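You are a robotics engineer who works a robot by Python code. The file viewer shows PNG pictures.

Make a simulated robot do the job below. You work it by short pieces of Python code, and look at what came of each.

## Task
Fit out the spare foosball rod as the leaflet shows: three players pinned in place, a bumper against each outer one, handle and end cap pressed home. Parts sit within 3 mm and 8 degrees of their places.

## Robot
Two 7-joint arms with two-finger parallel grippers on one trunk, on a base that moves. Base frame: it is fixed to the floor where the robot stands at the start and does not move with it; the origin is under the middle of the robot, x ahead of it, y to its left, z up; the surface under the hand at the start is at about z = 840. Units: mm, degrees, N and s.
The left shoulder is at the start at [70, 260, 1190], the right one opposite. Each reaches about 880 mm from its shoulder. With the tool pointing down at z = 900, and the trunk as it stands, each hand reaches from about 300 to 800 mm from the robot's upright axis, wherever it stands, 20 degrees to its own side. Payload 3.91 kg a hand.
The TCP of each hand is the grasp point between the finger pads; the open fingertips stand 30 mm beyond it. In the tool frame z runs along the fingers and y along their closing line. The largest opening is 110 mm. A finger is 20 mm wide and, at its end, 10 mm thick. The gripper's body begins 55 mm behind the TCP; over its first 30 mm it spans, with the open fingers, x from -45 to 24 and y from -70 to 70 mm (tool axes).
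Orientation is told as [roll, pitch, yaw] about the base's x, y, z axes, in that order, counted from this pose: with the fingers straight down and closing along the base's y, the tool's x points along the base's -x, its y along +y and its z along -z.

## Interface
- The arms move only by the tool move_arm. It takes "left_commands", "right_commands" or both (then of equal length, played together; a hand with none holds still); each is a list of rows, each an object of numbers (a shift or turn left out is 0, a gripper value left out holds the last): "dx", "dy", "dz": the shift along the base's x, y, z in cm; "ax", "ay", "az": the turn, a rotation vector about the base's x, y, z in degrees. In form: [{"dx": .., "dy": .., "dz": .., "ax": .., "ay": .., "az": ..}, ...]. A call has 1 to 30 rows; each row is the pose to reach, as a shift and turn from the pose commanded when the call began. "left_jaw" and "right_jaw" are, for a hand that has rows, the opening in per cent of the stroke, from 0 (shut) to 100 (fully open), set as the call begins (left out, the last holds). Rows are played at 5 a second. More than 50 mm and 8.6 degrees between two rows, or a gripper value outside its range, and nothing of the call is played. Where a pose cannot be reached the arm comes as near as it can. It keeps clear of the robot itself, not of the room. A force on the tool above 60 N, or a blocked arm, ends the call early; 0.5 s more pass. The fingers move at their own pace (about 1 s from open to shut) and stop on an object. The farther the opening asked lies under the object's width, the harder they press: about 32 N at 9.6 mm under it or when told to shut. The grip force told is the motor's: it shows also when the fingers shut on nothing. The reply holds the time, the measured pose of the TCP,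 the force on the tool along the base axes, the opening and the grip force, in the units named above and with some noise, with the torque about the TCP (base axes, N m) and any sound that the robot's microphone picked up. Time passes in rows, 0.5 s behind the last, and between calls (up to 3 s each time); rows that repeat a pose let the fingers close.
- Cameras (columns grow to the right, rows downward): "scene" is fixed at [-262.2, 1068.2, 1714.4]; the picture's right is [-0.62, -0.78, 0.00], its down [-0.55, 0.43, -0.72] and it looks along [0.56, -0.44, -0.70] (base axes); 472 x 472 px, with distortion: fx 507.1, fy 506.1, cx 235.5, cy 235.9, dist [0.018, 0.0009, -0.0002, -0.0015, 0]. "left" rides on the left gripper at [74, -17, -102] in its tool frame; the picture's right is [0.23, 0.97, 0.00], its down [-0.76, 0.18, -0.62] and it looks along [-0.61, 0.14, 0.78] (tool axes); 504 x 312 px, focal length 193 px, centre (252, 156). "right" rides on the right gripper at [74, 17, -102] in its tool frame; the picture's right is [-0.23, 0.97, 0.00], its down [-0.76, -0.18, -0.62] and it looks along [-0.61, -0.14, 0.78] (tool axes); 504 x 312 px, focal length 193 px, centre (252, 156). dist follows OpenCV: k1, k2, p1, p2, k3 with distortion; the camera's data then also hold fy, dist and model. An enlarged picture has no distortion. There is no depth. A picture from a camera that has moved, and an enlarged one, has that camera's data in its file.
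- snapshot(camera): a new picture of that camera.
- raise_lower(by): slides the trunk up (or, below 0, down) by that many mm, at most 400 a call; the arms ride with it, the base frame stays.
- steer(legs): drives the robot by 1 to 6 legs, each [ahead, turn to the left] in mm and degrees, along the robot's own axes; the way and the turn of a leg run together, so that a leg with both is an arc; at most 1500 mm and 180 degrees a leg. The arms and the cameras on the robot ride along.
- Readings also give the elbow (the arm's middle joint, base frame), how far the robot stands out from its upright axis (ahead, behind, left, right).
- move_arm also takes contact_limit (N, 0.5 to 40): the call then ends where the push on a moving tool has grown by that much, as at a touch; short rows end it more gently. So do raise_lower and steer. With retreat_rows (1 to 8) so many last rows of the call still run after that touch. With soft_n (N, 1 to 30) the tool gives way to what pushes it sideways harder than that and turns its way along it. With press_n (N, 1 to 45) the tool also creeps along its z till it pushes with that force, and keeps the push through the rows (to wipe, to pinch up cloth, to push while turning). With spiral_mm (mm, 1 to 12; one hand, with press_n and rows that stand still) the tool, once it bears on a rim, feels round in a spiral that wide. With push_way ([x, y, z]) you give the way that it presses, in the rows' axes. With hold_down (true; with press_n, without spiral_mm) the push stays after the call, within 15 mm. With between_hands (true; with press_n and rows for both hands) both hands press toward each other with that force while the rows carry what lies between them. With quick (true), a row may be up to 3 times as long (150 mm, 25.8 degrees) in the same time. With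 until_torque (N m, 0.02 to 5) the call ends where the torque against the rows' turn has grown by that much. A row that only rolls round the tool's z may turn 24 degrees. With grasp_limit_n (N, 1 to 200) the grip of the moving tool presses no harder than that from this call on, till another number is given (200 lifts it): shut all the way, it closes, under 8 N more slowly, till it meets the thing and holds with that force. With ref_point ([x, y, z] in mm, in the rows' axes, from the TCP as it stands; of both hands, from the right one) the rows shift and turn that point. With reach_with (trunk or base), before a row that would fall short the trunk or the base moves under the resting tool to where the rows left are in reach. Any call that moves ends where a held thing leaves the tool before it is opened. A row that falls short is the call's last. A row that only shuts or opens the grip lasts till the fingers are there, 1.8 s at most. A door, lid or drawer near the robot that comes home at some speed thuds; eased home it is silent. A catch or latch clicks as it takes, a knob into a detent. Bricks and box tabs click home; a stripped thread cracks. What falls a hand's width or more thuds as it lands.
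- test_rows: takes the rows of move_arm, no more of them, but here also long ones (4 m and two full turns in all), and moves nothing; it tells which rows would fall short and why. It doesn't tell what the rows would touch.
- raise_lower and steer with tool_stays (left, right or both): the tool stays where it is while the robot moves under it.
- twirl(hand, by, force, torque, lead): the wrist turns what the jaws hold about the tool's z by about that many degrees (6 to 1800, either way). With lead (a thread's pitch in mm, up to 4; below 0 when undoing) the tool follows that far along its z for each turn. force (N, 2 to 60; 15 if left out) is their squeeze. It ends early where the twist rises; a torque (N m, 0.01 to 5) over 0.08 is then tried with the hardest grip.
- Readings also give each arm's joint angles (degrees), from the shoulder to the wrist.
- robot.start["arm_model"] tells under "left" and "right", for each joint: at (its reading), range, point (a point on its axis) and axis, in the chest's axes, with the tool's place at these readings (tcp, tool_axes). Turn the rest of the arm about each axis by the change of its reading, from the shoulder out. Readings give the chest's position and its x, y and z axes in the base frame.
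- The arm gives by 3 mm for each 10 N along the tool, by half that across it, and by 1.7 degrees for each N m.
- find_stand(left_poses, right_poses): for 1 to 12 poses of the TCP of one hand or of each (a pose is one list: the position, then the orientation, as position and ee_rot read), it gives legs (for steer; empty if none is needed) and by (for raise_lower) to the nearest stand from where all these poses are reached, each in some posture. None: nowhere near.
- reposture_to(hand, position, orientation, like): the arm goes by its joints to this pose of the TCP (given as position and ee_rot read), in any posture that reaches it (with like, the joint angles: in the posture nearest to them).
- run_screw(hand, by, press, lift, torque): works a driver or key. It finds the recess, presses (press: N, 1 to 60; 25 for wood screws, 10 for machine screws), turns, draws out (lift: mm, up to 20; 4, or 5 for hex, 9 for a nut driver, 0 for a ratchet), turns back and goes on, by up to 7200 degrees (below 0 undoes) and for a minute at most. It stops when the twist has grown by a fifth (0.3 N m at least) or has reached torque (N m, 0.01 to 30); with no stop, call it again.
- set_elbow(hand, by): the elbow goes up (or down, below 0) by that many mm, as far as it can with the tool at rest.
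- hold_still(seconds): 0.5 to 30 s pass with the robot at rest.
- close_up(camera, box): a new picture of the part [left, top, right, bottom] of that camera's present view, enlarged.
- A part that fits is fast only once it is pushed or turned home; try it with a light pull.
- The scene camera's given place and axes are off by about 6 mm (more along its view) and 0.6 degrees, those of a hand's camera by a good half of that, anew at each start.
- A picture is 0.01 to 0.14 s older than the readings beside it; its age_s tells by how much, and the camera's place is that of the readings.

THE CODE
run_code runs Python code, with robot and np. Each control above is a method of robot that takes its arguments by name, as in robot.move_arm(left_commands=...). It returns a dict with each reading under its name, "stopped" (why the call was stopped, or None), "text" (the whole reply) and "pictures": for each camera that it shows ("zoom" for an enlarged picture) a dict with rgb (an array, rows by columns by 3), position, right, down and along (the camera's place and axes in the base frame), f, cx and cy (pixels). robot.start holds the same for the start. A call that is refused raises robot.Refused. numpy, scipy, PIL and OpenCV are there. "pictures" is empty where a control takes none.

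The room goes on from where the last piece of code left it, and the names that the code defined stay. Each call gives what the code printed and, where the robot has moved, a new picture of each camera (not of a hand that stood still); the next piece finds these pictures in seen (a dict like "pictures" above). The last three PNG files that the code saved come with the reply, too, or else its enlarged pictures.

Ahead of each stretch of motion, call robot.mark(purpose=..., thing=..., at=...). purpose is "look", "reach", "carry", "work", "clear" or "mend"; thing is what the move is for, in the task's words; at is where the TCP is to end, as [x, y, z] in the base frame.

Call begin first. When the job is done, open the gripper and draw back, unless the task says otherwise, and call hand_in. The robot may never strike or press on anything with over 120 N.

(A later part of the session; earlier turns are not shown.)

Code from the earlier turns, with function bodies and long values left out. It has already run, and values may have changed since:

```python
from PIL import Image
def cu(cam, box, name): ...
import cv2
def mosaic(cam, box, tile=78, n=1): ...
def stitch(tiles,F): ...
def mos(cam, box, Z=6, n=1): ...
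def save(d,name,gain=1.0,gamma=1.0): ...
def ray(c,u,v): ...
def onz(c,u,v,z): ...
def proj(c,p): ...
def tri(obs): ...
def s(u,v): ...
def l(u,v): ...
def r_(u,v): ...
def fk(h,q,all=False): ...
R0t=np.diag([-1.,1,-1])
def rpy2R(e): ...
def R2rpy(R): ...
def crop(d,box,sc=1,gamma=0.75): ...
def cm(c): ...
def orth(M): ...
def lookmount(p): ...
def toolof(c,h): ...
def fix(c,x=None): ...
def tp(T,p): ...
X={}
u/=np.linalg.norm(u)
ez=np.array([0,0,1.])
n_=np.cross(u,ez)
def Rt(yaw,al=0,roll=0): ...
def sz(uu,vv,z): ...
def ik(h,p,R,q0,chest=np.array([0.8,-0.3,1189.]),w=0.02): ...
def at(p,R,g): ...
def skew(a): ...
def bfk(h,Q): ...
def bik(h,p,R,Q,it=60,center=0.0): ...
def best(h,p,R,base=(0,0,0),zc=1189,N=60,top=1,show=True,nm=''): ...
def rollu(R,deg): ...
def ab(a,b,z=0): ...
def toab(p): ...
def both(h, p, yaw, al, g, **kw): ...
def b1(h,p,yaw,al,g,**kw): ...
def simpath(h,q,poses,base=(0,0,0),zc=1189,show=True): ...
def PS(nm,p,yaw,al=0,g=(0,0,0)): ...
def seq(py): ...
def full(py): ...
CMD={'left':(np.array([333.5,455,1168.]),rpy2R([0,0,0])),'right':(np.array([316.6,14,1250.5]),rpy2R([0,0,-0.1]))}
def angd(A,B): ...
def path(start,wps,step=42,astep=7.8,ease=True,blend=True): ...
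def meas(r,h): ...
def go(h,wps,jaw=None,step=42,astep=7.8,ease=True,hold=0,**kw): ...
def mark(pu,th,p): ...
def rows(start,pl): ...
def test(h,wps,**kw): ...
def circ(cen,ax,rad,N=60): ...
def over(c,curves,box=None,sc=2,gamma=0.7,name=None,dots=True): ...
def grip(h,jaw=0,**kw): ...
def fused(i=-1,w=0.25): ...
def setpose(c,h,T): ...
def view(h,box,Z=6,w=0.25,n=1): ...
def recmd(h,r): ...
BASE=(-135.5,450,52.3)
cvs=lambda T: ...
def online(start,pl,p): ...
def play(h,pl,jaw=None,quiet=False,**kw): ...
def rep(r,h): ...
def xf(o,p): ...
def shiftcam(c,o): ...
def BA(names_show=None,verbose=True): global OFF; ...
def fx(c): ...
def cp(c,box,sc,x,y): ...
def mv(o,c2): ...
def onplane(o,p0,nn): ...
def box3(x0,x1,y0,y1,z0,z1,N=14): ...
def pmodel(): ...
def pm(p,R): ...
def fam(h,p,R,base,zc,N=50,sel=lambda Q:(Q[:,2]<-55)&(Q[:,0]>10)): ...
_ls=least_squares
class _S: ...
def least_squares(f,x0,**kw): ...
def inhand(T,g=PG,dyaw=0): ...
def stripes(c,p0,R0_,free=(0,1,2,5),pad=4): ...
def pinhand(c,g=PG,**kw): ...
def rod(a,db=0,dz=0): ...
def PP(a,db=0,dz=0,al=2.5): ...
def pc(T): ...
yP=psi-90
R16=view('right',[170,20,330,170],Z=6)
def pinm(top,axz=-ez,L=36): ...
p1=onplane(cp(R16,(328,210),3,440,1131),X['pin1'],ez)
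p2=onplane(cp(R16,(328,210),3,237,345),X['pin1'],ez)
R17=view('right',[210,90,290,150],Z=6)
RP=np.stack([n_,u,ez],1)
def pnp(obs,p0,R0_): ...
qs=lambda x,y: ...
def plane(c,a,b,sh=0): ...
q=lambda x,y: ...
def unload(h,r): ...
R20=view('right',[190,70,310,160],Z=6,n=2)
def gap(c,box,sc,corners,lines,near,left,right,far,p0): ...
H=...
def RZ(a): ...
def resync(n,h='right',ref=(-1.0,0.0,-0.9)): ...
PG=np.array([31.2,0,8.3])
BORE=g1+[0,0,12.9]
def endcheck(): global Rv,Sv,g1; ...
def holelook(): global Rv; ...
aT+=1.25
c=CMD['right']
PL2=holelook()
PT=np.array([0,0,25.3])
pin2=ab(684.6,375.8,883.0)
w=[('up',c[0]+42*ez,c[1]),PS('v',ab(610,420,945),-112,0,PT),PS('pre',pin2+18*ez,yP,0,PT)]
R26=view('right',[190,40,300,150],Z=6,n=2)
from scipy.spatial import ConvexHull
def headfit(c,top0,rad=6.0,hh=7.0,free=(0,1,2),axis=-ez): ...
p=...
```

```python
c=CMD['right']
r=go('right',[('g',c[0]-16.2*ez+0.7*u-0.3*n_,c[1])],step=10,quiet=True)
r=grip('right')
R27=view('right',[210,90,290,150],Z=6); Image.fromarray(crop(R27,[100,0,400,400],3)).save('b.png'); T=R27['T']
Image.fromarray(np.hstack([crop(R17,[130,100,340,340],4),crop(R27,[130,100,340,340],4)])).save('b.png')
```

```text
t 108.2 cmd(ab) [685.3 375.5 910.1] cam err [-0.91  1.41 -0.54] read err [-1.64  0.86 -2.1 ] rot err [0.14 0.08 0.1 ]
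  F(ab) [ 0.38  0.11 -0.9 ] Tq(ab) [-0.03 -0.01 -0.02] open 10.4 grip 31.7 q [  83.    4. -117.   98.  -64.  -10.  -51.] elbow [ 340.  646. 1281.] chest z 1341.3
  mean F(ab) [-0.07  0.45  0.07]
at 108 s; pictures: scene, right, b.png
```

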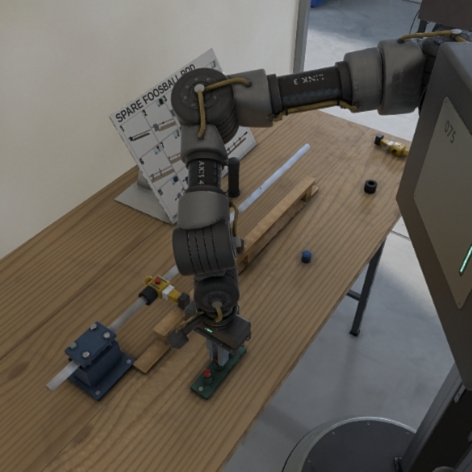

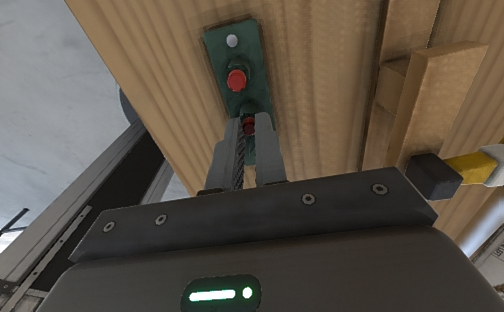

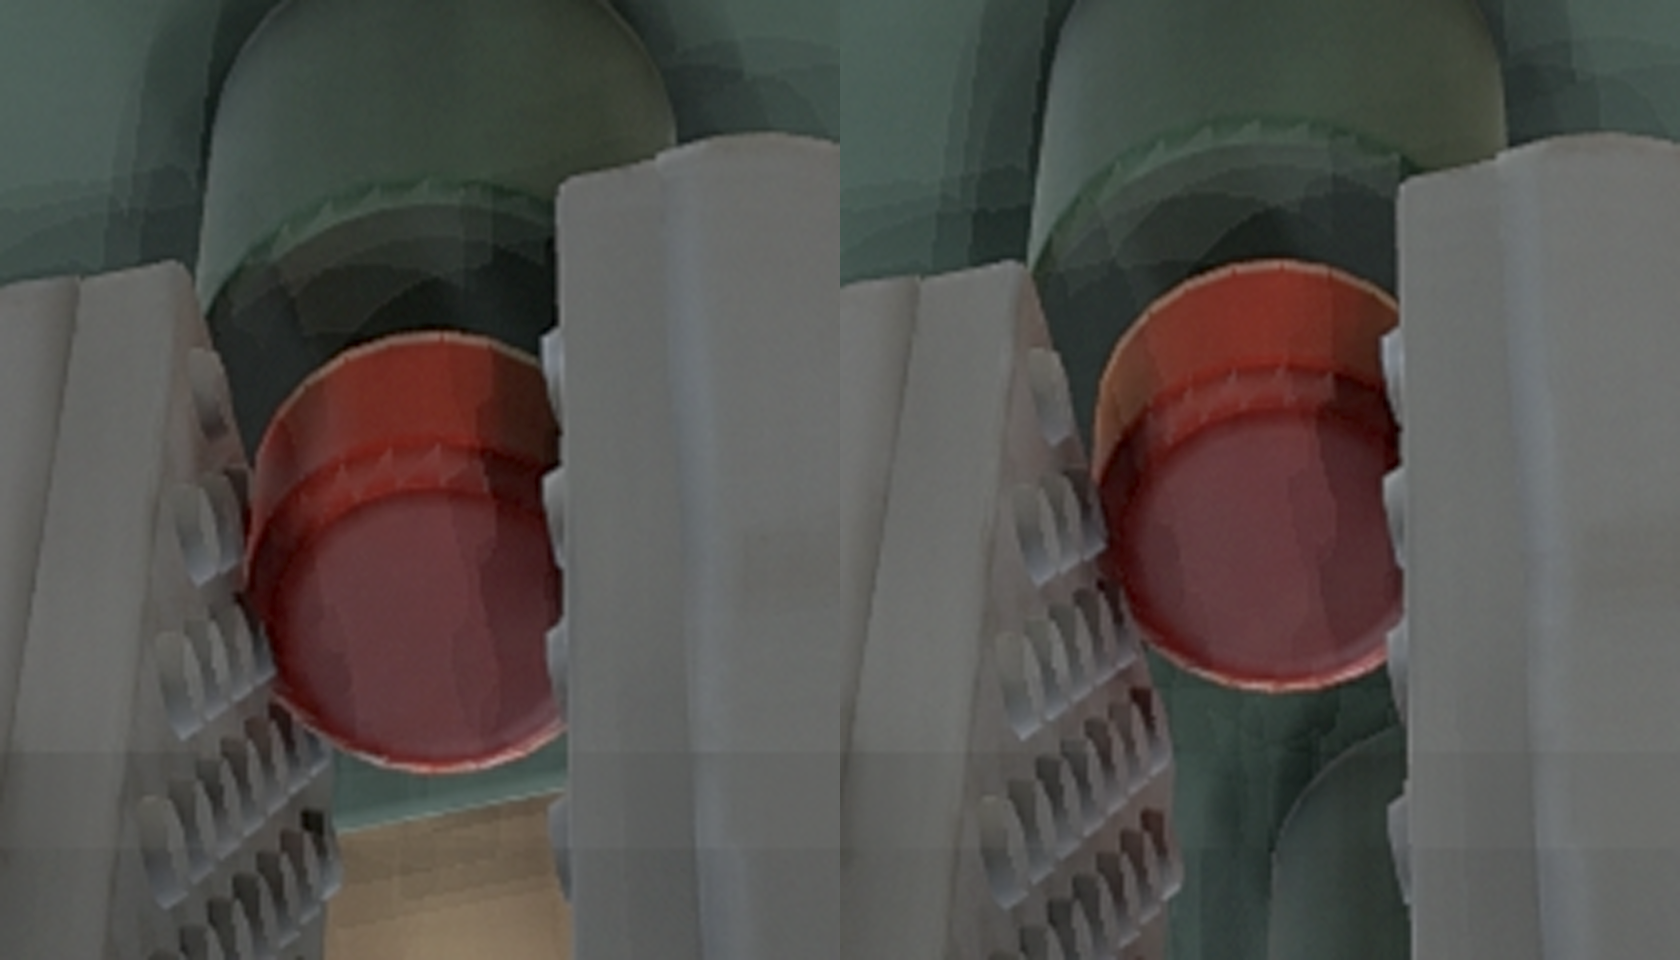

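```python
c=CMD['right']; PT=np.array([0.3,-0.3,26.0])
mark('carry','second pin',at(PL2+7*ez,Rt(yP),PT))
w=[('up',c[0]+45*ez,c[1]),('up2',c[0]+95*ez+30*n_-35*u,c[1]),PS('v',PL2+60*ez-20*n_+25*u,yP,0,PT),PS('pre',PL2+48*ez+0.5*u,yP,0,PT)]
r=go('right',w,step=32,hold=1)
def pinlook(PL):
    global Rv,Sv
    Rv=view('right',[190,50,310,160],Z=6,n=2); T=Rv['T']
    cv=[circ(tp(T,PT+[0,0,z]),ez,rr,30) for z,rr in((0,6),(7,6),(31,2.45))]+[circ(PL,ez,2.7,30),box3(-15,11,-12,12,0,0)@RP.T+PL]
    over(Rv,cv,name='a.png',sc=4)
    x,y=proj(fix(dict(robot.start['pictures']['scene'],cam='scene')),PL+15*ez).astype(int)
    Sv=mos('scene',[x-38,y-38,x+38,y+38],n=3); Sv['cam']='scene'; over(Sv,cv,name='c.png',sc=6)
pinlook(PL2)
```

```text
t 111.4 cmd(ab) [445.96 566.8  995.56] cam err [-1.01  0.01  0.29] read err [-0.75 -1.09 -1.86] rot err [ 0.   -0.15 -0.25]
  F(ab) [ 0.53 -0.36 -0.9 ] Tq(ab) [-0.01 -0.    0.02] open 10.3 grip 31.7 q [  96.   50. -119.  114.  -66.   -6.  -82.] elbow [ 491.  392. 1357.] chest z 1343.3
box [211, 192, 485, 556] sc 4
box [152, 113, 327, 333] sc 6
at 111 s; pictures: scene, right, a.png, c.png
```

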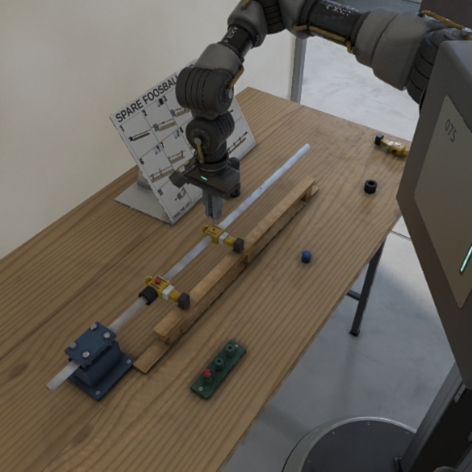

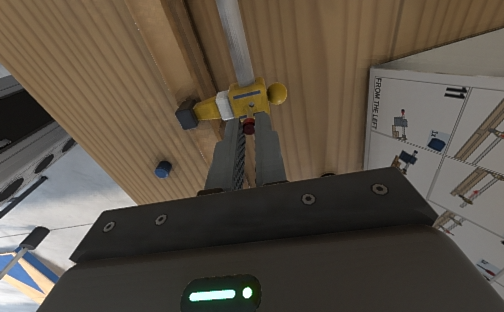

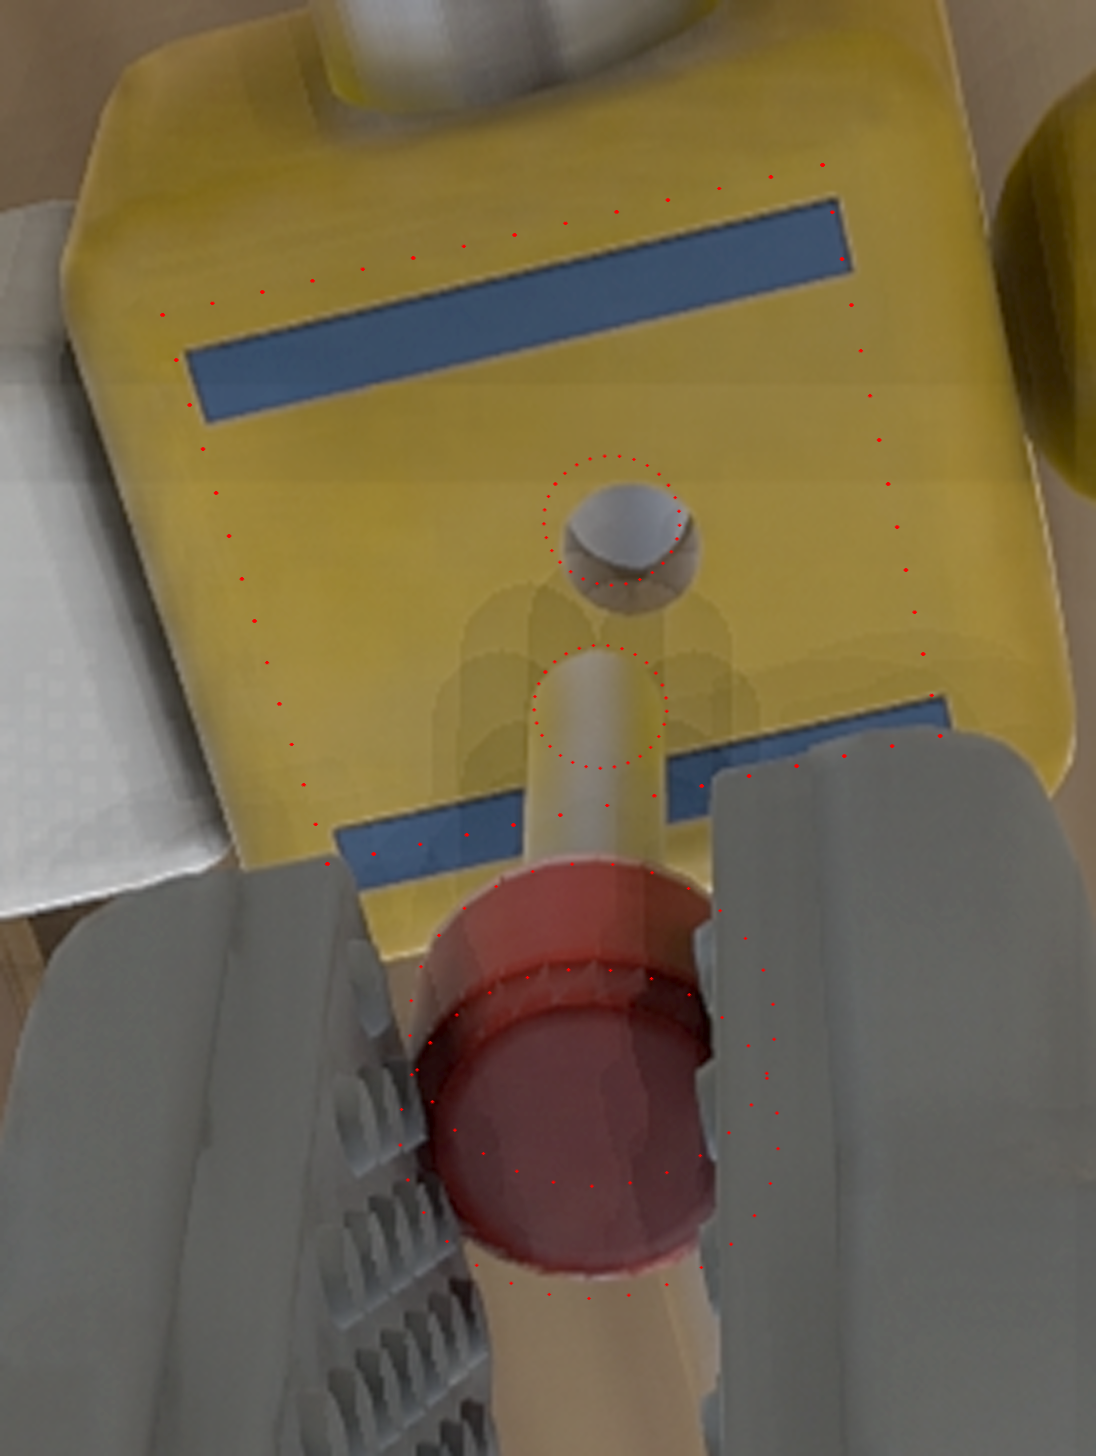

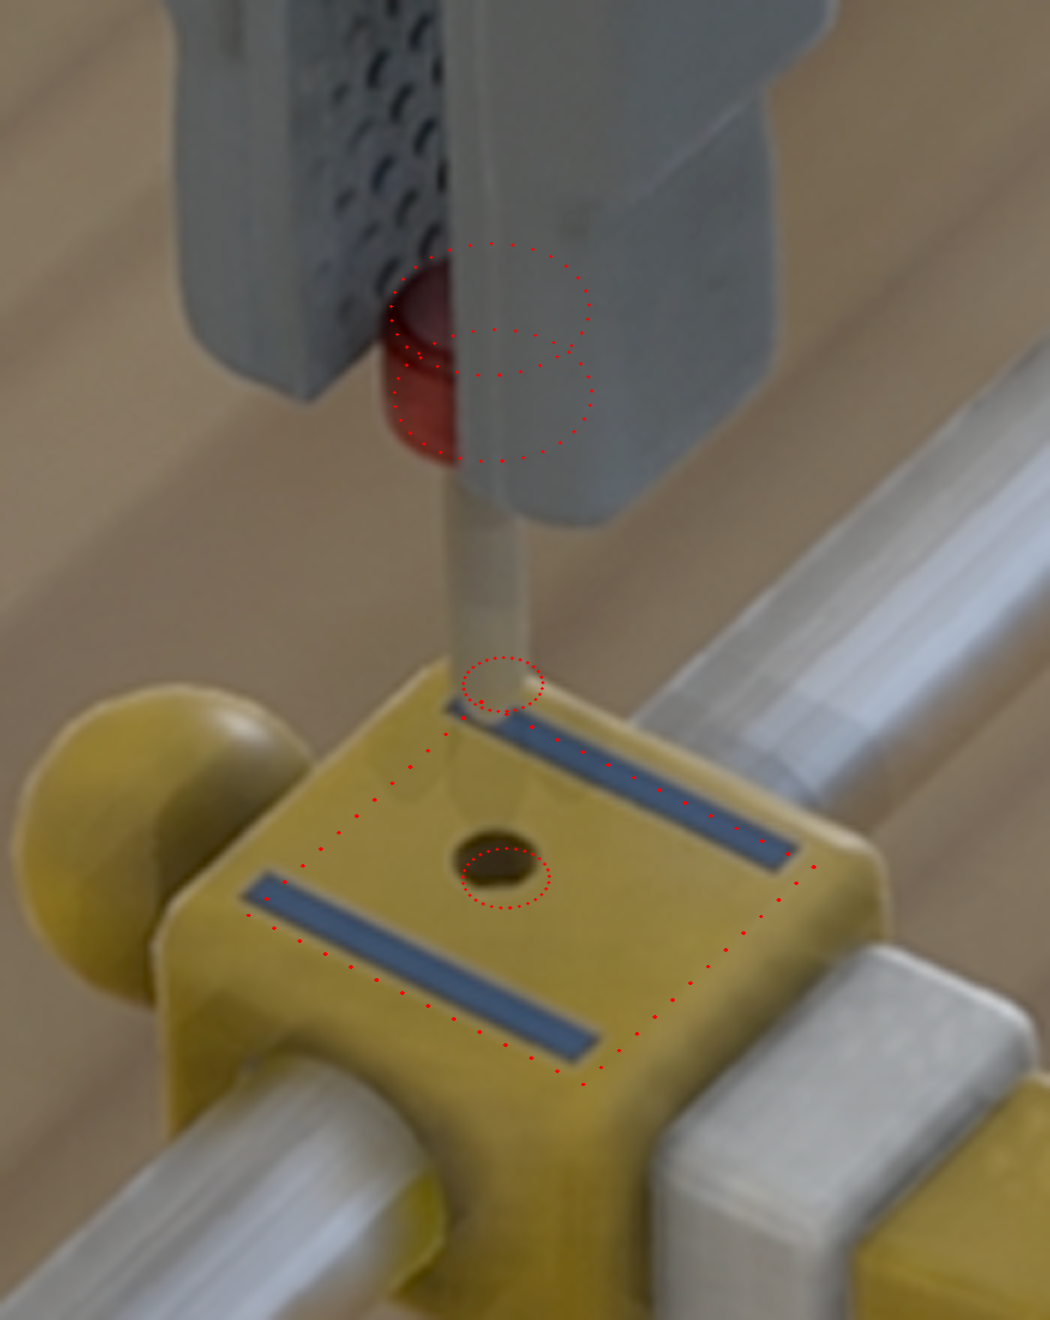

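```python
def pinoff(PL,bh,bs,cor,holeS,sh_h,sh_s,tip_h,tip_s):
    q=lambda xy: cp(Rv,bh,4,*xy); qs=lambda xy: cp(Sv,bs,6,*xy); T=Rv['T']
    ms=[(-15,12,0),(11,12,0),(11,9,0),(-15,9,0),(-15,-9,0),(11,-9,0),(0,0,0)]
    H,yw,e=pnp([(m,q(xy)) for m,xy in zip(ms,cor)],PL,RP); print('hole',toab(H),round(yw,2),round(e,2),'tool',T[1].T@(H-T[0]))
    cs=fx(Sv); o,d=ray(cs,*qs(holeS)[1:]); sh=H-(o+d*((H-o)@d))
    n1,d1=plane(fx(Rv),q(sh_h[0]),q(sh_h[1])); n2,d2=plane(cs,qs(sh_s[0]),qs(sh_s[1]),sh)
    pp=np.linalg.solve(np.array([n1,n2,ez]),[d1,d2,H[2]+18]); print('axis rel',toab(pp-H),'tool',T[1].T@(pp-T[0]))
    for nm,o_,s_ in (('hand tip',q(tip_h),0),('scene tip',qs(tip_s),sh)):
        o,d=ray(fx(o_[0]),*o_[1:]); o=o+s_
        print(nm,[(z,toab(o+d*(H[2]+z-o[2])/d[2]-H)[:2]) for z in(11,13,15,17)])
    return H,pp
H,pp=pinoff(PL2,(211,192),(152,113),[(185,352),(838,197),(854,271),(207,424),(333,829),(945,695),(632,550)],(496,858),[(597,720),(595,855)],[(486,540),(490,680)],(598,648),(490,722))
```

```text
hole [444.09 566.95 920.94] 0.64 0.11 tool [-1.33  0.42 74.23]
axis rel [ 1.17 -0.94 18.  ] tool [-0.19 -0.52 56.23]
hand tip [(11, array([ 1.15, -0.99])), (13, array([ 2.04, -0.75])), (15, array([ 2.94, -0.52])), (17, array([ 3.83, -0.28]))]
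scene tip [(11, array([-0.46,  0.47])), (13, array([ 1.23, -0.87])), (15, array([ 2.91, -2.2 ])), (17, array([ 4.6 , -3.54]))]
at 111 s; pictures: none, as the robot has not moved
```

```python
c=CMD['right']; c0=c[0]-1.25*u+0.9*n_
mark('work','second pin into the player',c0-41*ez)
r=play('right',[(c0-d*ez,c[1]) for d in(4,9,13,16,20,25,30,35,39,41,41)],contact_limit=10)
dd=(c0-CMD['right'][0])[2]; print(dd)
if dd>32:
    cpre=CMD['right']
    r=play('right',[cpre]*8,press_n=25)
    print(toab(CMD['right'][0]-c0))
    R28=view('right',[190,70,310,160],Z=6,n=2); Image.fromarray(crop(R28,[150,150,600,500],3,0.55)).save('a.png')
```

```text
t 113.9 cmd(ab) [444.71 567.7  962.49] cam err [ 0.01 -0.1   1.49] read err [-0.47 -0.5  -1.49] rot err [ 0.2  -0.22 -0.29]
  F(ab) [ 1.18 -1.84 -1.1 ] Tq(ab) [0.08 0.   0.  ] open 10.3 grip 32.0 q [  93.   49. -121.  111.  -62.   -8.  -84.] elbow [ 491.  397. 1339.] chest z 1342.4
  > stopped in row 10 (right hand): the force on the tool changed by as much as was asked; the commanded pose now lies on the row's line, as far along as the tool got
33.06633177760136
t 115.6 cmd(ab) [445.77 566.45 952.76] cam err [-0.81  1.16  1.06] read err [ 0.81 -1.16 -1.06] rot err [0. 0. 0.]
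  F(ab) [-3.18 -2.62 26.5 ] Tq(ab) [ 0.22 -0.1  -0.02] open 10.6 grip 32.0 q [  91.   49. -121.  110.  -61.   -9.  -86.] elbow [ 491.  399. 1333.] chest z 1343.0
  mean F(ab) [-1.27 -2.15 14.53]
  > heard: snap
[  1.07  -1.25 -42.8 ]
at 116 s; pictures: scene, right, a.png
```

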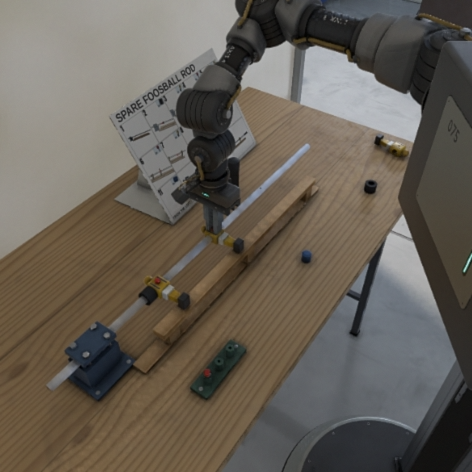

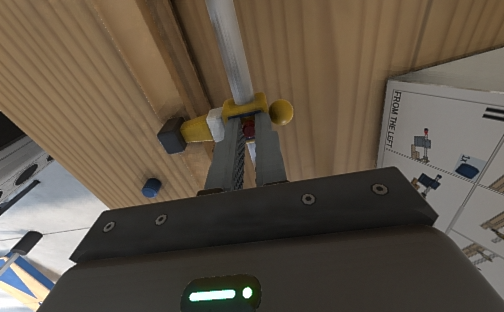

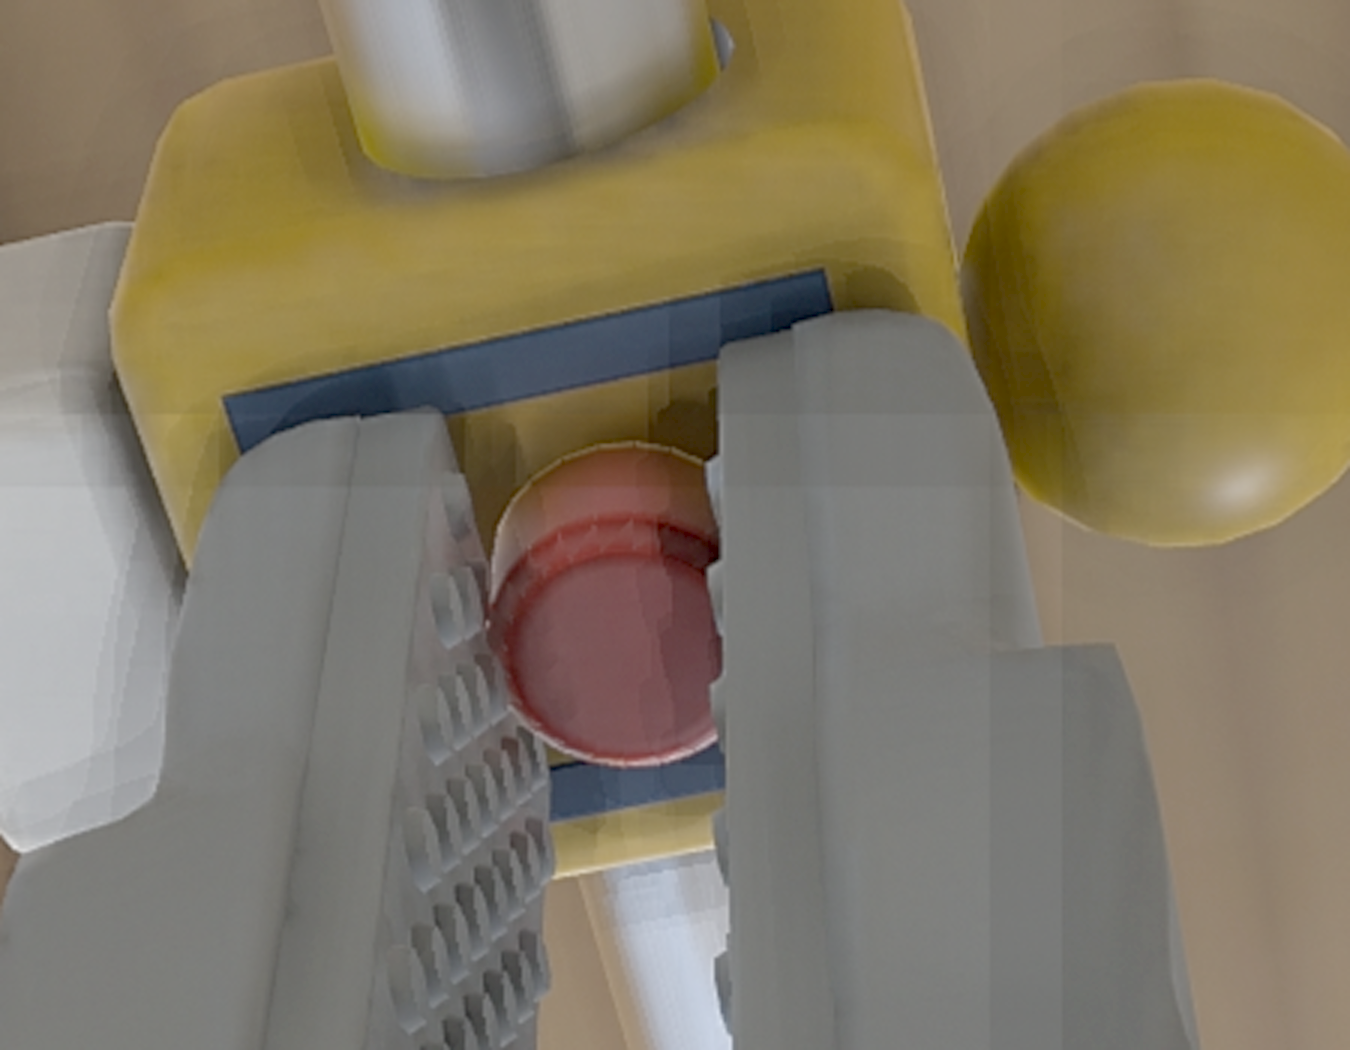

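```python
CMD['right']=(cpre[0]*[1,1,0]+[0,0,952.76+0.9-26.5*0.45],Rt(yP)); c=CMD['right']
r=play('right',[(c[0]+8*ez,c[1])]+[(c[0]+13.5*ez,c[1])]*3)
```

```text
t 116.8 cmd(ab) [444.71 567.7  955.24] cam err [ 0.06  0.96 -0.82] read err [-0.08 -0.39 -1.34] rot err [0.01 0.21 0.25]
  F(ab) [ 0.28 -2.   -6.2 ] Tq(ab) [0.08 0.04 0.  ] open 10.6 grip 32.2 q [  92.   49. -120.  111.  -62.   -9.  -85.] elbow [ 490.  396. 1335.] chest z 1341.6
  mean F(ab) [ 0.46 -2.01 -5.96]
at 117 s; pictures: scene, left
```

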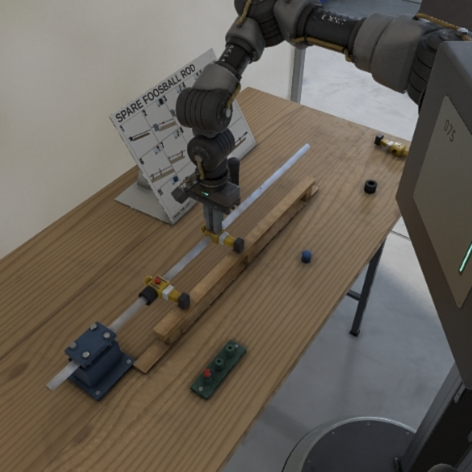

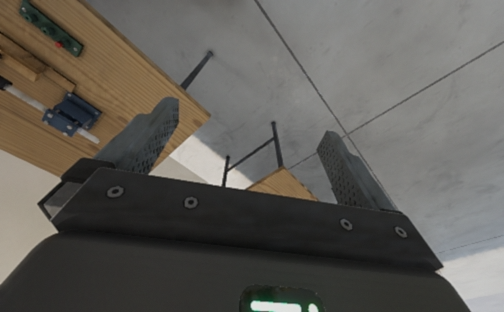

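```python
c=CMD['right']; yA=-355.1
wA1=[('up',c[0]+55*ez,c[1]),PS('v',ab(280,560,1010),-140,0),PS('v',ab(90,530,1000),-215,0)]
wA2=[PS('v',ab(-90,450,965),-295,0),PS('pre',X['pA']+45*ez,yA,0,PG)]
BORE0=BORE
wA3=[PS('g',X['pA'],yA,0,PG),PS('g',X['pA']+45*ez,yA,0,PG),PS('v',ab(-120,500,935),-260,0),PP(-45,0,4),PP(-14),PP(255)]
simpath('right',r['right_joint angles'],wA1+wA2+wA3,base=BASE,zc=1343)
test('right',wA1+wA2+wA3,step=110,astep=20)
print(len(path(c,wA1)),len(path(wA1[-1][1:],wA2)))
```

```text
up         [  97.   51. -116.  115.  -69.   -4.  -82.] min margin 15 err 0.0 elbow [ 491.  383. 1362.]
v          [  97.   79. -114.  123.  -74.   -8.  -35.] min margin 10 err 0.0 elbow [ 466.  205. 1343.]
v          [  81.  107. -102.  115.  -70.   -6.    4.] min margin 8 err 0.0 elbow [ 359.   57. 1349.]
v          [  77.  122. -116.   96.  -53.    3.   51.] min margin 18 err 0.0 elbow [ 272.    2. 1371.]
pre        [  96.  123. -130.   64.  -56.   12.   83.] min margin 17 err 0.0 elbow [ 262.   -1. 1305.]
g          [ 109.  123. -138.   55.  -58.    9.   77.] min margin 9 err 0.0 elbow [ 268.   10. 1259.]
g          [ 102.  125. -126.   62.  -64.    6.   77.] min margin 16 err 0.0 elbow [ 253.   -2. 1286.]
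v          [  82.  113. -124.   79.  -50.   10.   12.] min margin 20 err 0.0 elbow [ 323.   29. 1344.]
           [  52.  104. -104.   89.  -42.   11.  -67.] min margin 25 err 0.0 elbow [ 377.   75. 1375.]
           [  51.  103. -101.   93.  -42.    7.  -63.] min margin 42 err 0.0 elbow [ 381.   79. 1374.]
           [ 57.  80. -86. 117. -68. -15. -21.] min margin 16 err 0.0 elbow [ 454.  186. 1293.]
29 rows: every row is in reach
21 19
at 117 s; pictures: scene
```

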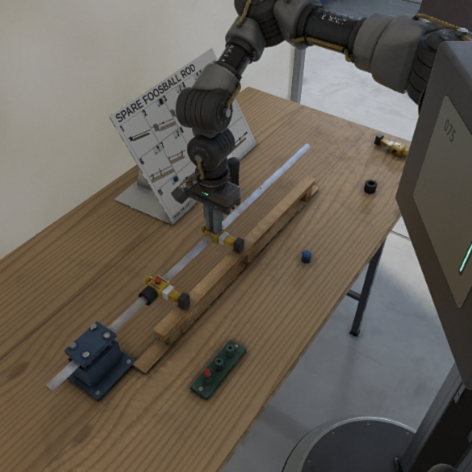

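```python
mark('clear','second pin',c[0]+55*ez)
r=play('right',[c,c],jaw=24,quiet=True)
mark('reach','third player',at(X['pA'],Rt(yA),PG))
pl=path(c,wA1+wA2); print(len(pl)); k_=len(pl)//2
r=play('right',pl[:k_],jaw=46)
r=play('right',pl[k_:])
resync(2)
R29=view('right',[190,10,310,130],Z=6)
pA,RpA,e,off=stripes(R29,X['pA'],RZ(yA+180)); print(toab(pA),R2rpy(RpA@R0t),e,off)
over(R29,pm(pA,RpA),name='a.png',sc=1.2)
```

```text
39
t 122.4 cmd(ab) [ 109.54  533.09 1001.03] cam err [ 0.02 -0.73  0.83] read err [-0.89 -1.57  1.17] rot err [ 0.09  0.02 -0.23]
  F(ab) [ 0.6  0.8 -0.3] Tq(ab) [-0.   -0.02  0.03] open 45.3 grip 0.1 q [  85.  105. -104.  117.  -73.   -7.    0.] elbow [ 366.   63. 1341.] chest z 1341.8
t 126.8 cmd(ab) [-205.69  411.    919.46] cam err [-0.24  0.86  0.26] read err [-0.99  0.39  1.04] rot err [-0.04  0.1  -0.43]
  F(ab) [-0.82 -0.76 -0.8 ] Tq(ab) [-0.    0.01  0.  ] open 45.3 grip 0.1 q [ 103.  126. -125.   60.  -65.    5.   76.] elbow [ 252.   -1. 1284.] chest z 1344.1
resync [ 0.47 -0.26  1.73]
[-199.71  380.47  865.35] [   0.      0.   -174.82] 0.014117027191975341 -0.042389875833336234
box [103, 149, 524, 887] sc 1.2
at 127 s; pictures: scene, right, a.png
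```

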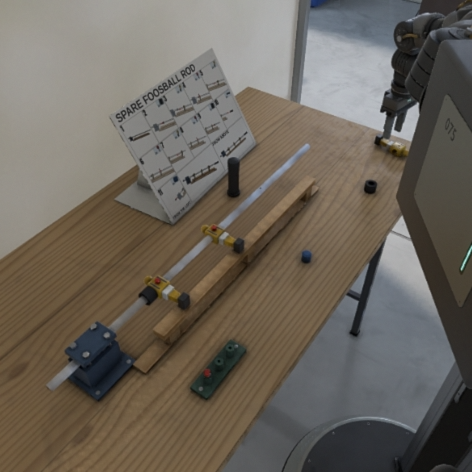

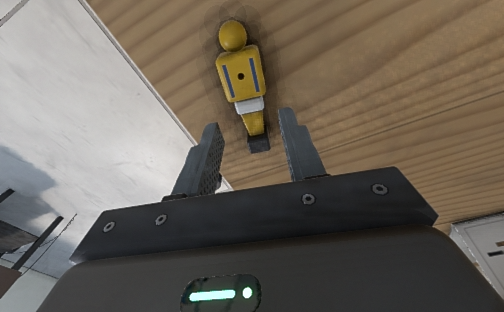

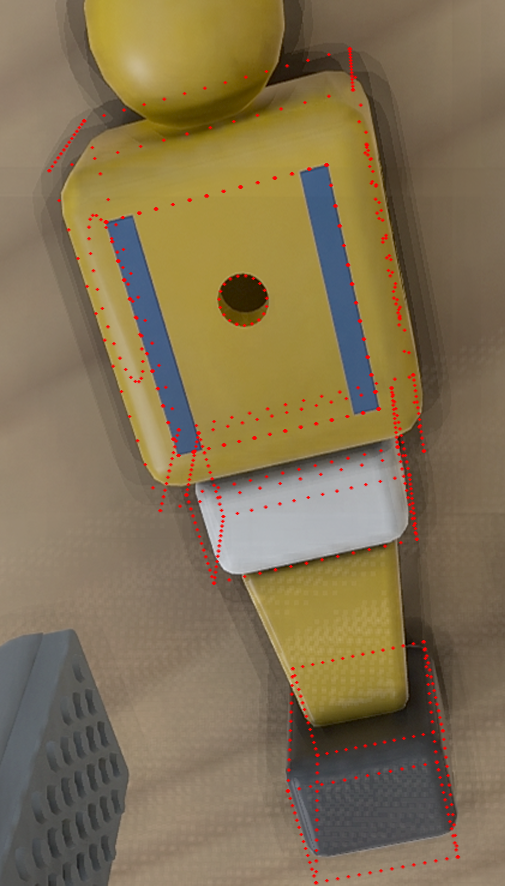

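```python
dcf=CMD['right'][0]-R29['T'][0]; yA=R2rpy(RpA@R0t)[2]-180+0.2
r=go('right',[PS('g',pA+dcf,yA,0,PG)],step=18,quiet=True)
r=grip('right')
R30=view('right',[190,40,310,150],Z=6); g1,Rr=pinhand(R30); pinhand(R30,free=(0,1,2,3,4,5))
if 22<r['right_opening']<26:
    BORE=g1+[0,0,12.9]; dy=0.0
    mark('carry','third player',PP(255)[1])
    c=CMD['right']
    w=[('up',c[0]+35*ez,c[1]),PS('v',ab(-135,490,935),-265,0),PP(-55,0,3),PP(-14,0,-0.5)]
    test('right',w+[PP(255)],step=80,astep=15)
    print(len(path(c,w,step=30,astep=8.4)))
```

```text
t 129.0 cmd(ab) [-205.24  410.63  874.18] cam err [ 0.06  1.74 -0.43] read err [ 0.95  0.12 -1.08] rot err [ 0.17  0.11 -0.13]
  F(ab) [ 0.53 -0.36  0.2 ] Tq(ab) [-0.02  0.04 -0.01] open 23.8 grip 31.8 q [ 112.  124. -136.   53.  -61.    6.   72.] elbow [ 266.   15. 1249.] chest z 1344.1
  mean F(ab) [ 0.18  0.05 -0.01]
in hand [30.41 -0.23  8.96] rot [ 0.    0.   -0.11] rms 0.02 -0.02
in hand [30.38 -0.24  9.04] rot [ 0.15  0.29 -0.08] rms 0.01 -0.02
18 rows: every row is in reach
26
at 129 s; pictures: scene, right, 630_zoom.png, 631_zoom.png, 632_zoom.png
```

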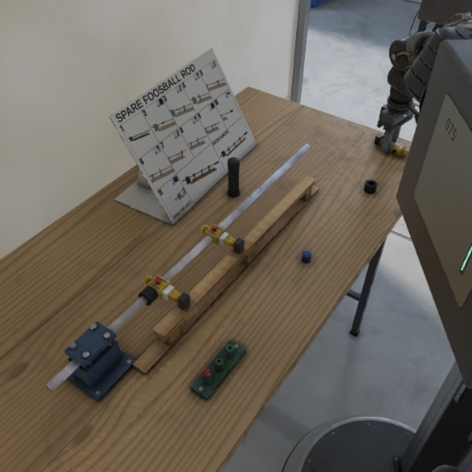

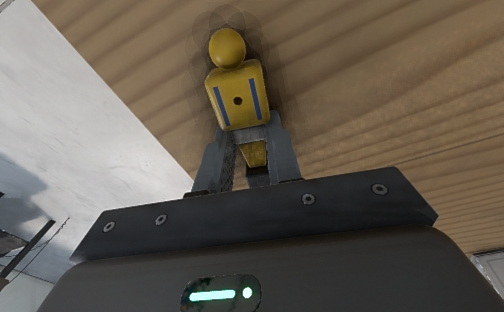

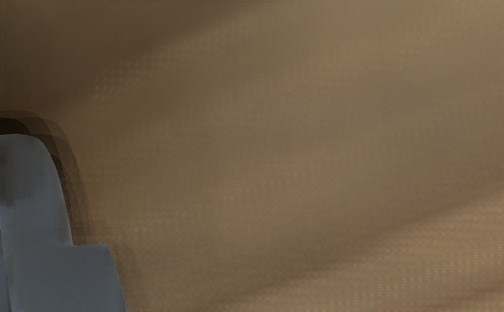

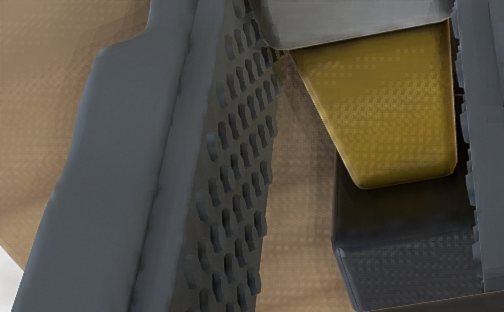

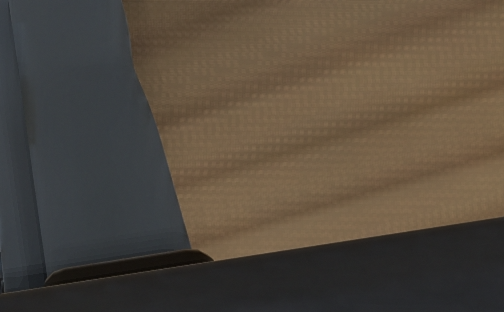

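```python
dy=-0.1
w=[('up',c[0]+35*ez,c[1]),PS('v',ab(-135,490,935),-265,0),PP(-55,0,3),PP(-14,0,-0.5)]
r=go('right',w,step=30,astep=8.3,hold=1)
endcheck()
```

```text
t 135.0 cmd(ab) [-14.22 538.18 933.07] cam err [ 0.33  1.05 -1.19] read err [-0.    0.84 -2.47] rot err [-0.03 -0.15 -0.13]
  F(ab) [ 0.43 -0.39 -1.1 ] Tq(ab) [ 0.02 -0.   -0.05] open 23.8 grip 32.3 q [  61.  104. -107.   93.  -47.    5.  -64.] elbow [ 375.   75. 1363.] chest z 1338.2
in hand [30.42 -0.22  8.97] rot [ 0.   -0.   -0.09] rms 0.02 -0.02
box [34, 162, 734, 533] sc 1.5
box [120, 145, 299, 319] sc 5
fused-cmd [ 0.08  0.47 -0.91]
at 135 s; pictures: scene, right, a.png, c.png
```

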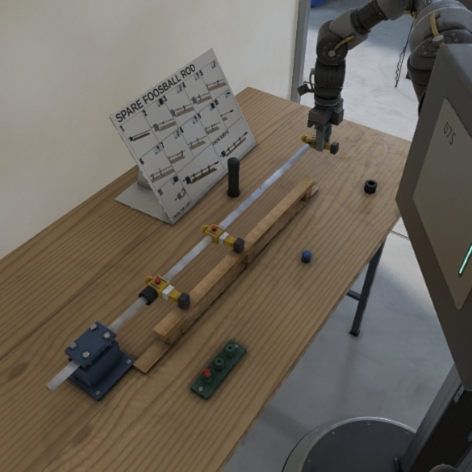

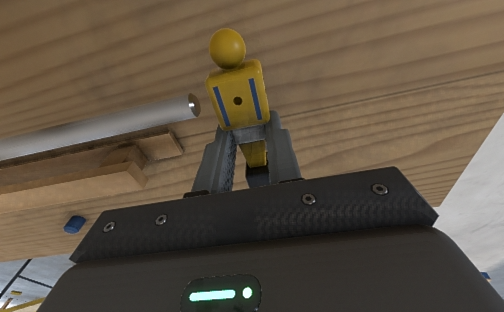

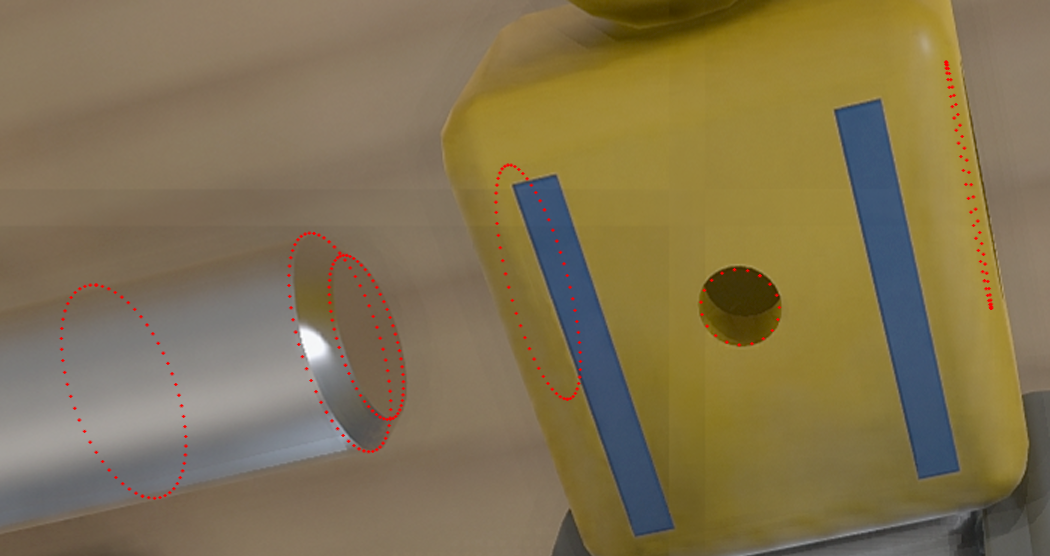

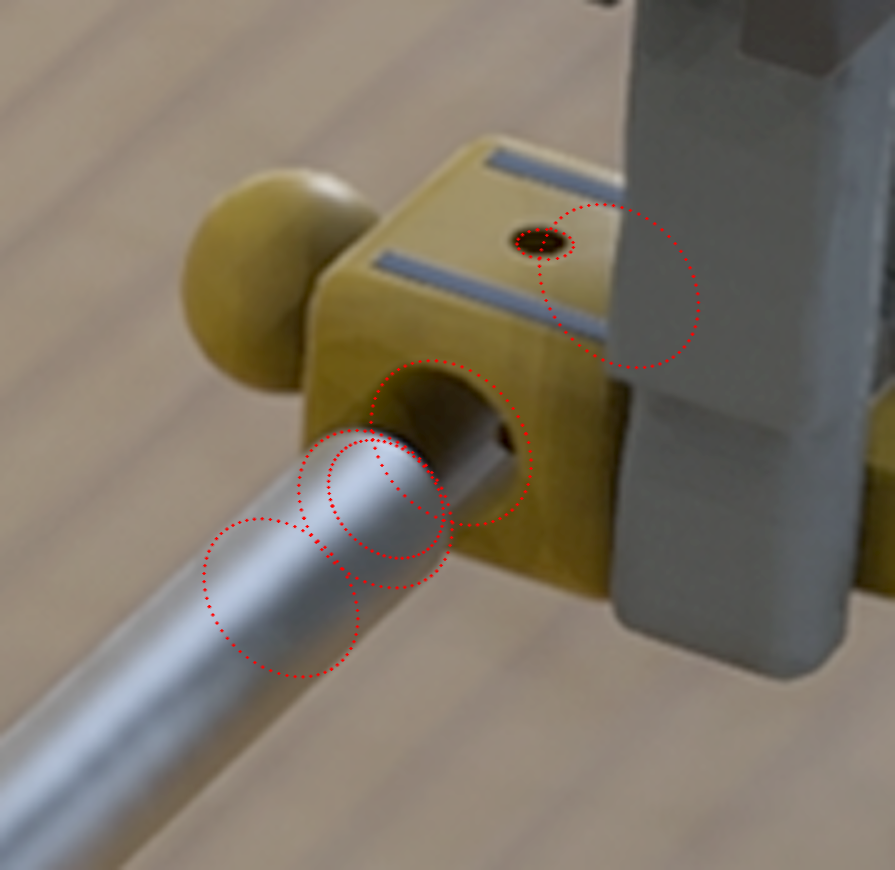

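```python
mark('work','third player onto the rod',PP(255)[1])
r=play('right',[PP(a,-0.9,1.2)[1:] for a in(-9,-3,3,10,18,28,40)],contact_limit=15)
if not r['stopped'] and np.linalg.norm(r['right_ft_force'])<4:
    r=go('right',[PP(226,-1.0,1.2)],step=21,hold=2)
    R31=view('right',[150,40,300,150],Z=6); g1,_=pinhand(R31,g=g1)
    over(R31,pc(R31['T'])+[circ(rod(a),u,8) for a in(250,265)]+[circ(rod(255.3,0,7.5),ez,2.6,20)],name='a.png',sc=2)
```

```text
t 137.6 cmd(ab) [ 39.78 537.19 934.77] cam err [ 1.09  2.37 -1.81] read err [-0.42  1.31 -2.77] rot err [ 0.04 -0.21 -0.18]
  F(ab) [-0.67 -1.24 -3.  ] Tq(ab) [ 0.09  0.01 -0.03] open 23.8 grip 32.1 q [  61.  102. -103.  101.  -50.   -0.  -56.] elbow [ 384.   80. 1355.] chest z 1338.2
t 140.3 cmd(ab) [225.78 536.79 934.77] cam err [-0.44  1.42 -0.7 ] read err [-0.8   0.72 -3.17] rot err [ 0.37 -0.3  -0.32]
  F(ab) [-3.17 -1.26 -7.9 ] Tq(ab) [ 0.25 -0.01 -0.07] open 23.8 grip 32.5 q [ 63.  84. -95. 116. -64. -14. -25.] elbow [ 446.  172. 1310.] chest z 1344.6
  mean F(ab) [-2.87 -0.92 -7.81]
in hand [30.41 -0.21  9.02] rot [-0.  -0.  -0.1] rms 0.02 -0.02
box [116, 162, 734, 503] sc 2
at 140 s; pictures: scene, right, a.png
```

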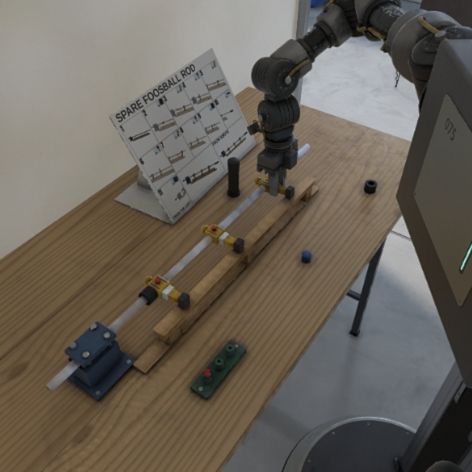

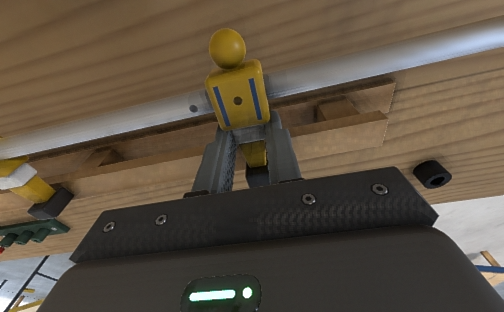

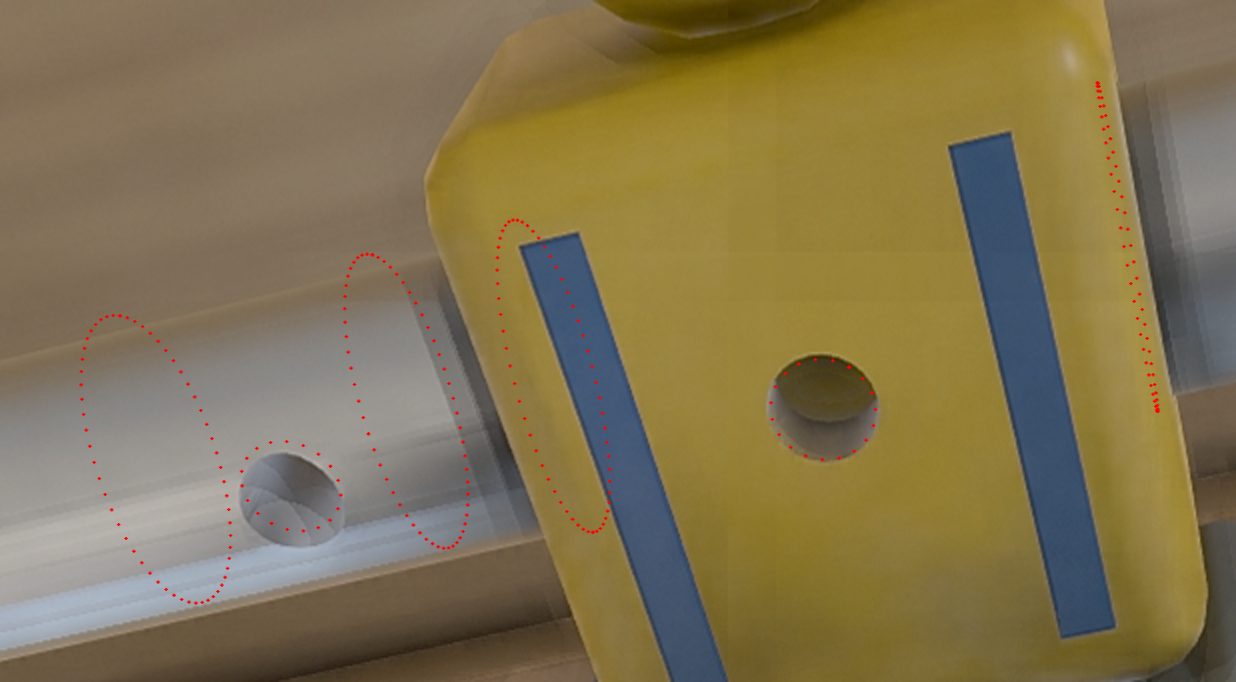

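```python
T=R31['T']; hp=onplane(cp(R31,(116,162),2,291.5,500),tp(T,g1)-5.7*ez,ez); d=toab(hp-tp(T,g1)); print(d)
aT=226+d[0]-0.3
r=play('right',[PP(a,-1.4,dz,al)[1:] for a,dz,al in((233,-1.2,2.0),(246,-1.6,1.0),(aT-2,-1.6,0.3),(aT,-1.6,0.3),(aT,-1.6,0.3),(aT,-1.6,0.3))])
PL3=holelook()
```

```text
[30.12 -0.96 -5.7 ]
t 141.6 cmd(ab) [255.6  535.47 930.82] cam err [0.01 1.5  0.48] read err [0.67 1.03 0.38] rot err [-0.09 -0.04  0.1 ]
  F(ab) [ 0.16 -0.89 -0.1 ] Tq(ab) [0.01 0.   0.  ] open 23.8 grip 31.9 q [ 63.  80. -94. 119. -65. -18. -20.] elbow [ 457.  188. 1299.] chest z 1344.0
  mean F(ab) [ 0.33 -0.64 -1.01]
in hand [30.4  -0.23  9.07] rot [ 0.1   0.28 -0.07] rms 0.01 -0.02
at 142 s; pictures: scene, right, b.png
```

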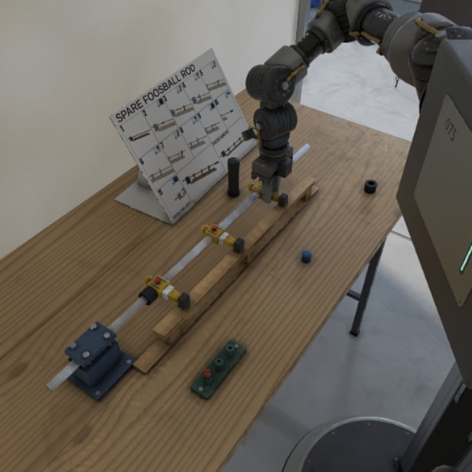

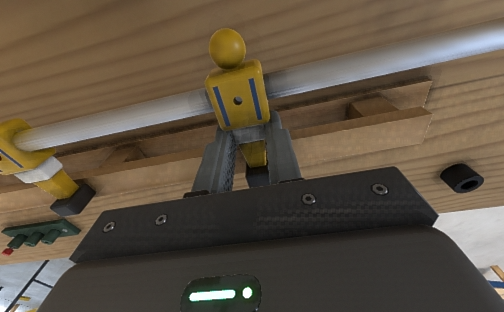

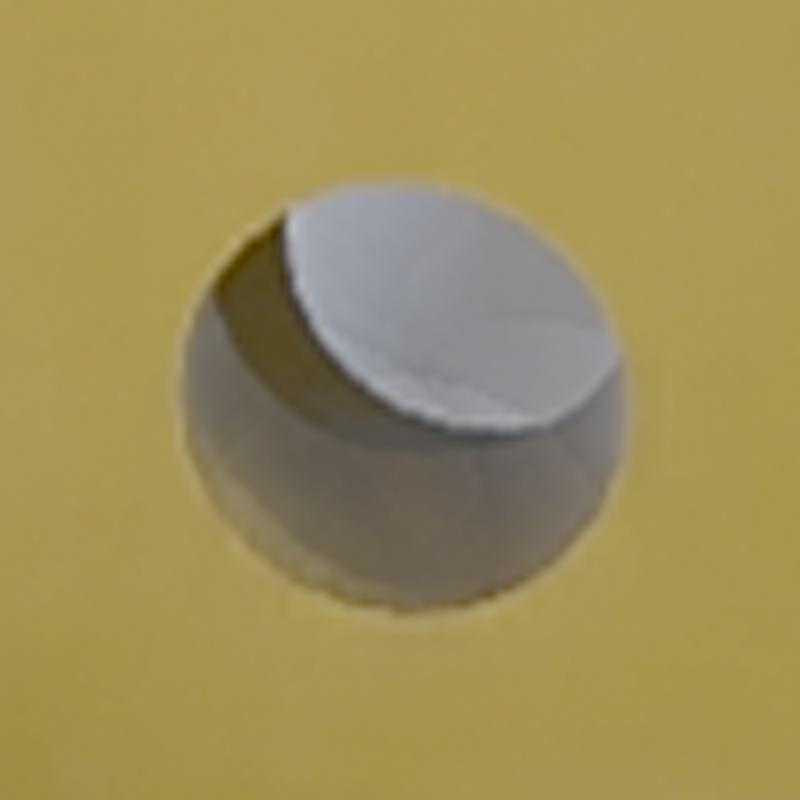

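```python
aT-=0.75
r=play('right',[PP(aT,-1.5,-2.1,0.3)[1:]]*2)
PL3=holelook()
```

```text
t 142.1 cmd(ab) [254.85 535.37 930.32] cam err [-0.24  0.24  1.32] read err [1.12 0.73 1.08] rot err [0.11 0.01 0.16]
  F(ab) [ 1.58 -0.05 -2.6 ] Tq(ab) [0.04 0.   0.02] open 23.8 grip 32.6 q [ 63.  81. -94. 119. -65. -18. -20.] elbow [ 456.  186. 1302.] chest z 1344.0
in hand [30.4  -0.23  9.06] rot [ 0.07  0.28 -0.07] rms 0.01 -0.02
at 142 s; pictures: scene, b.png
```

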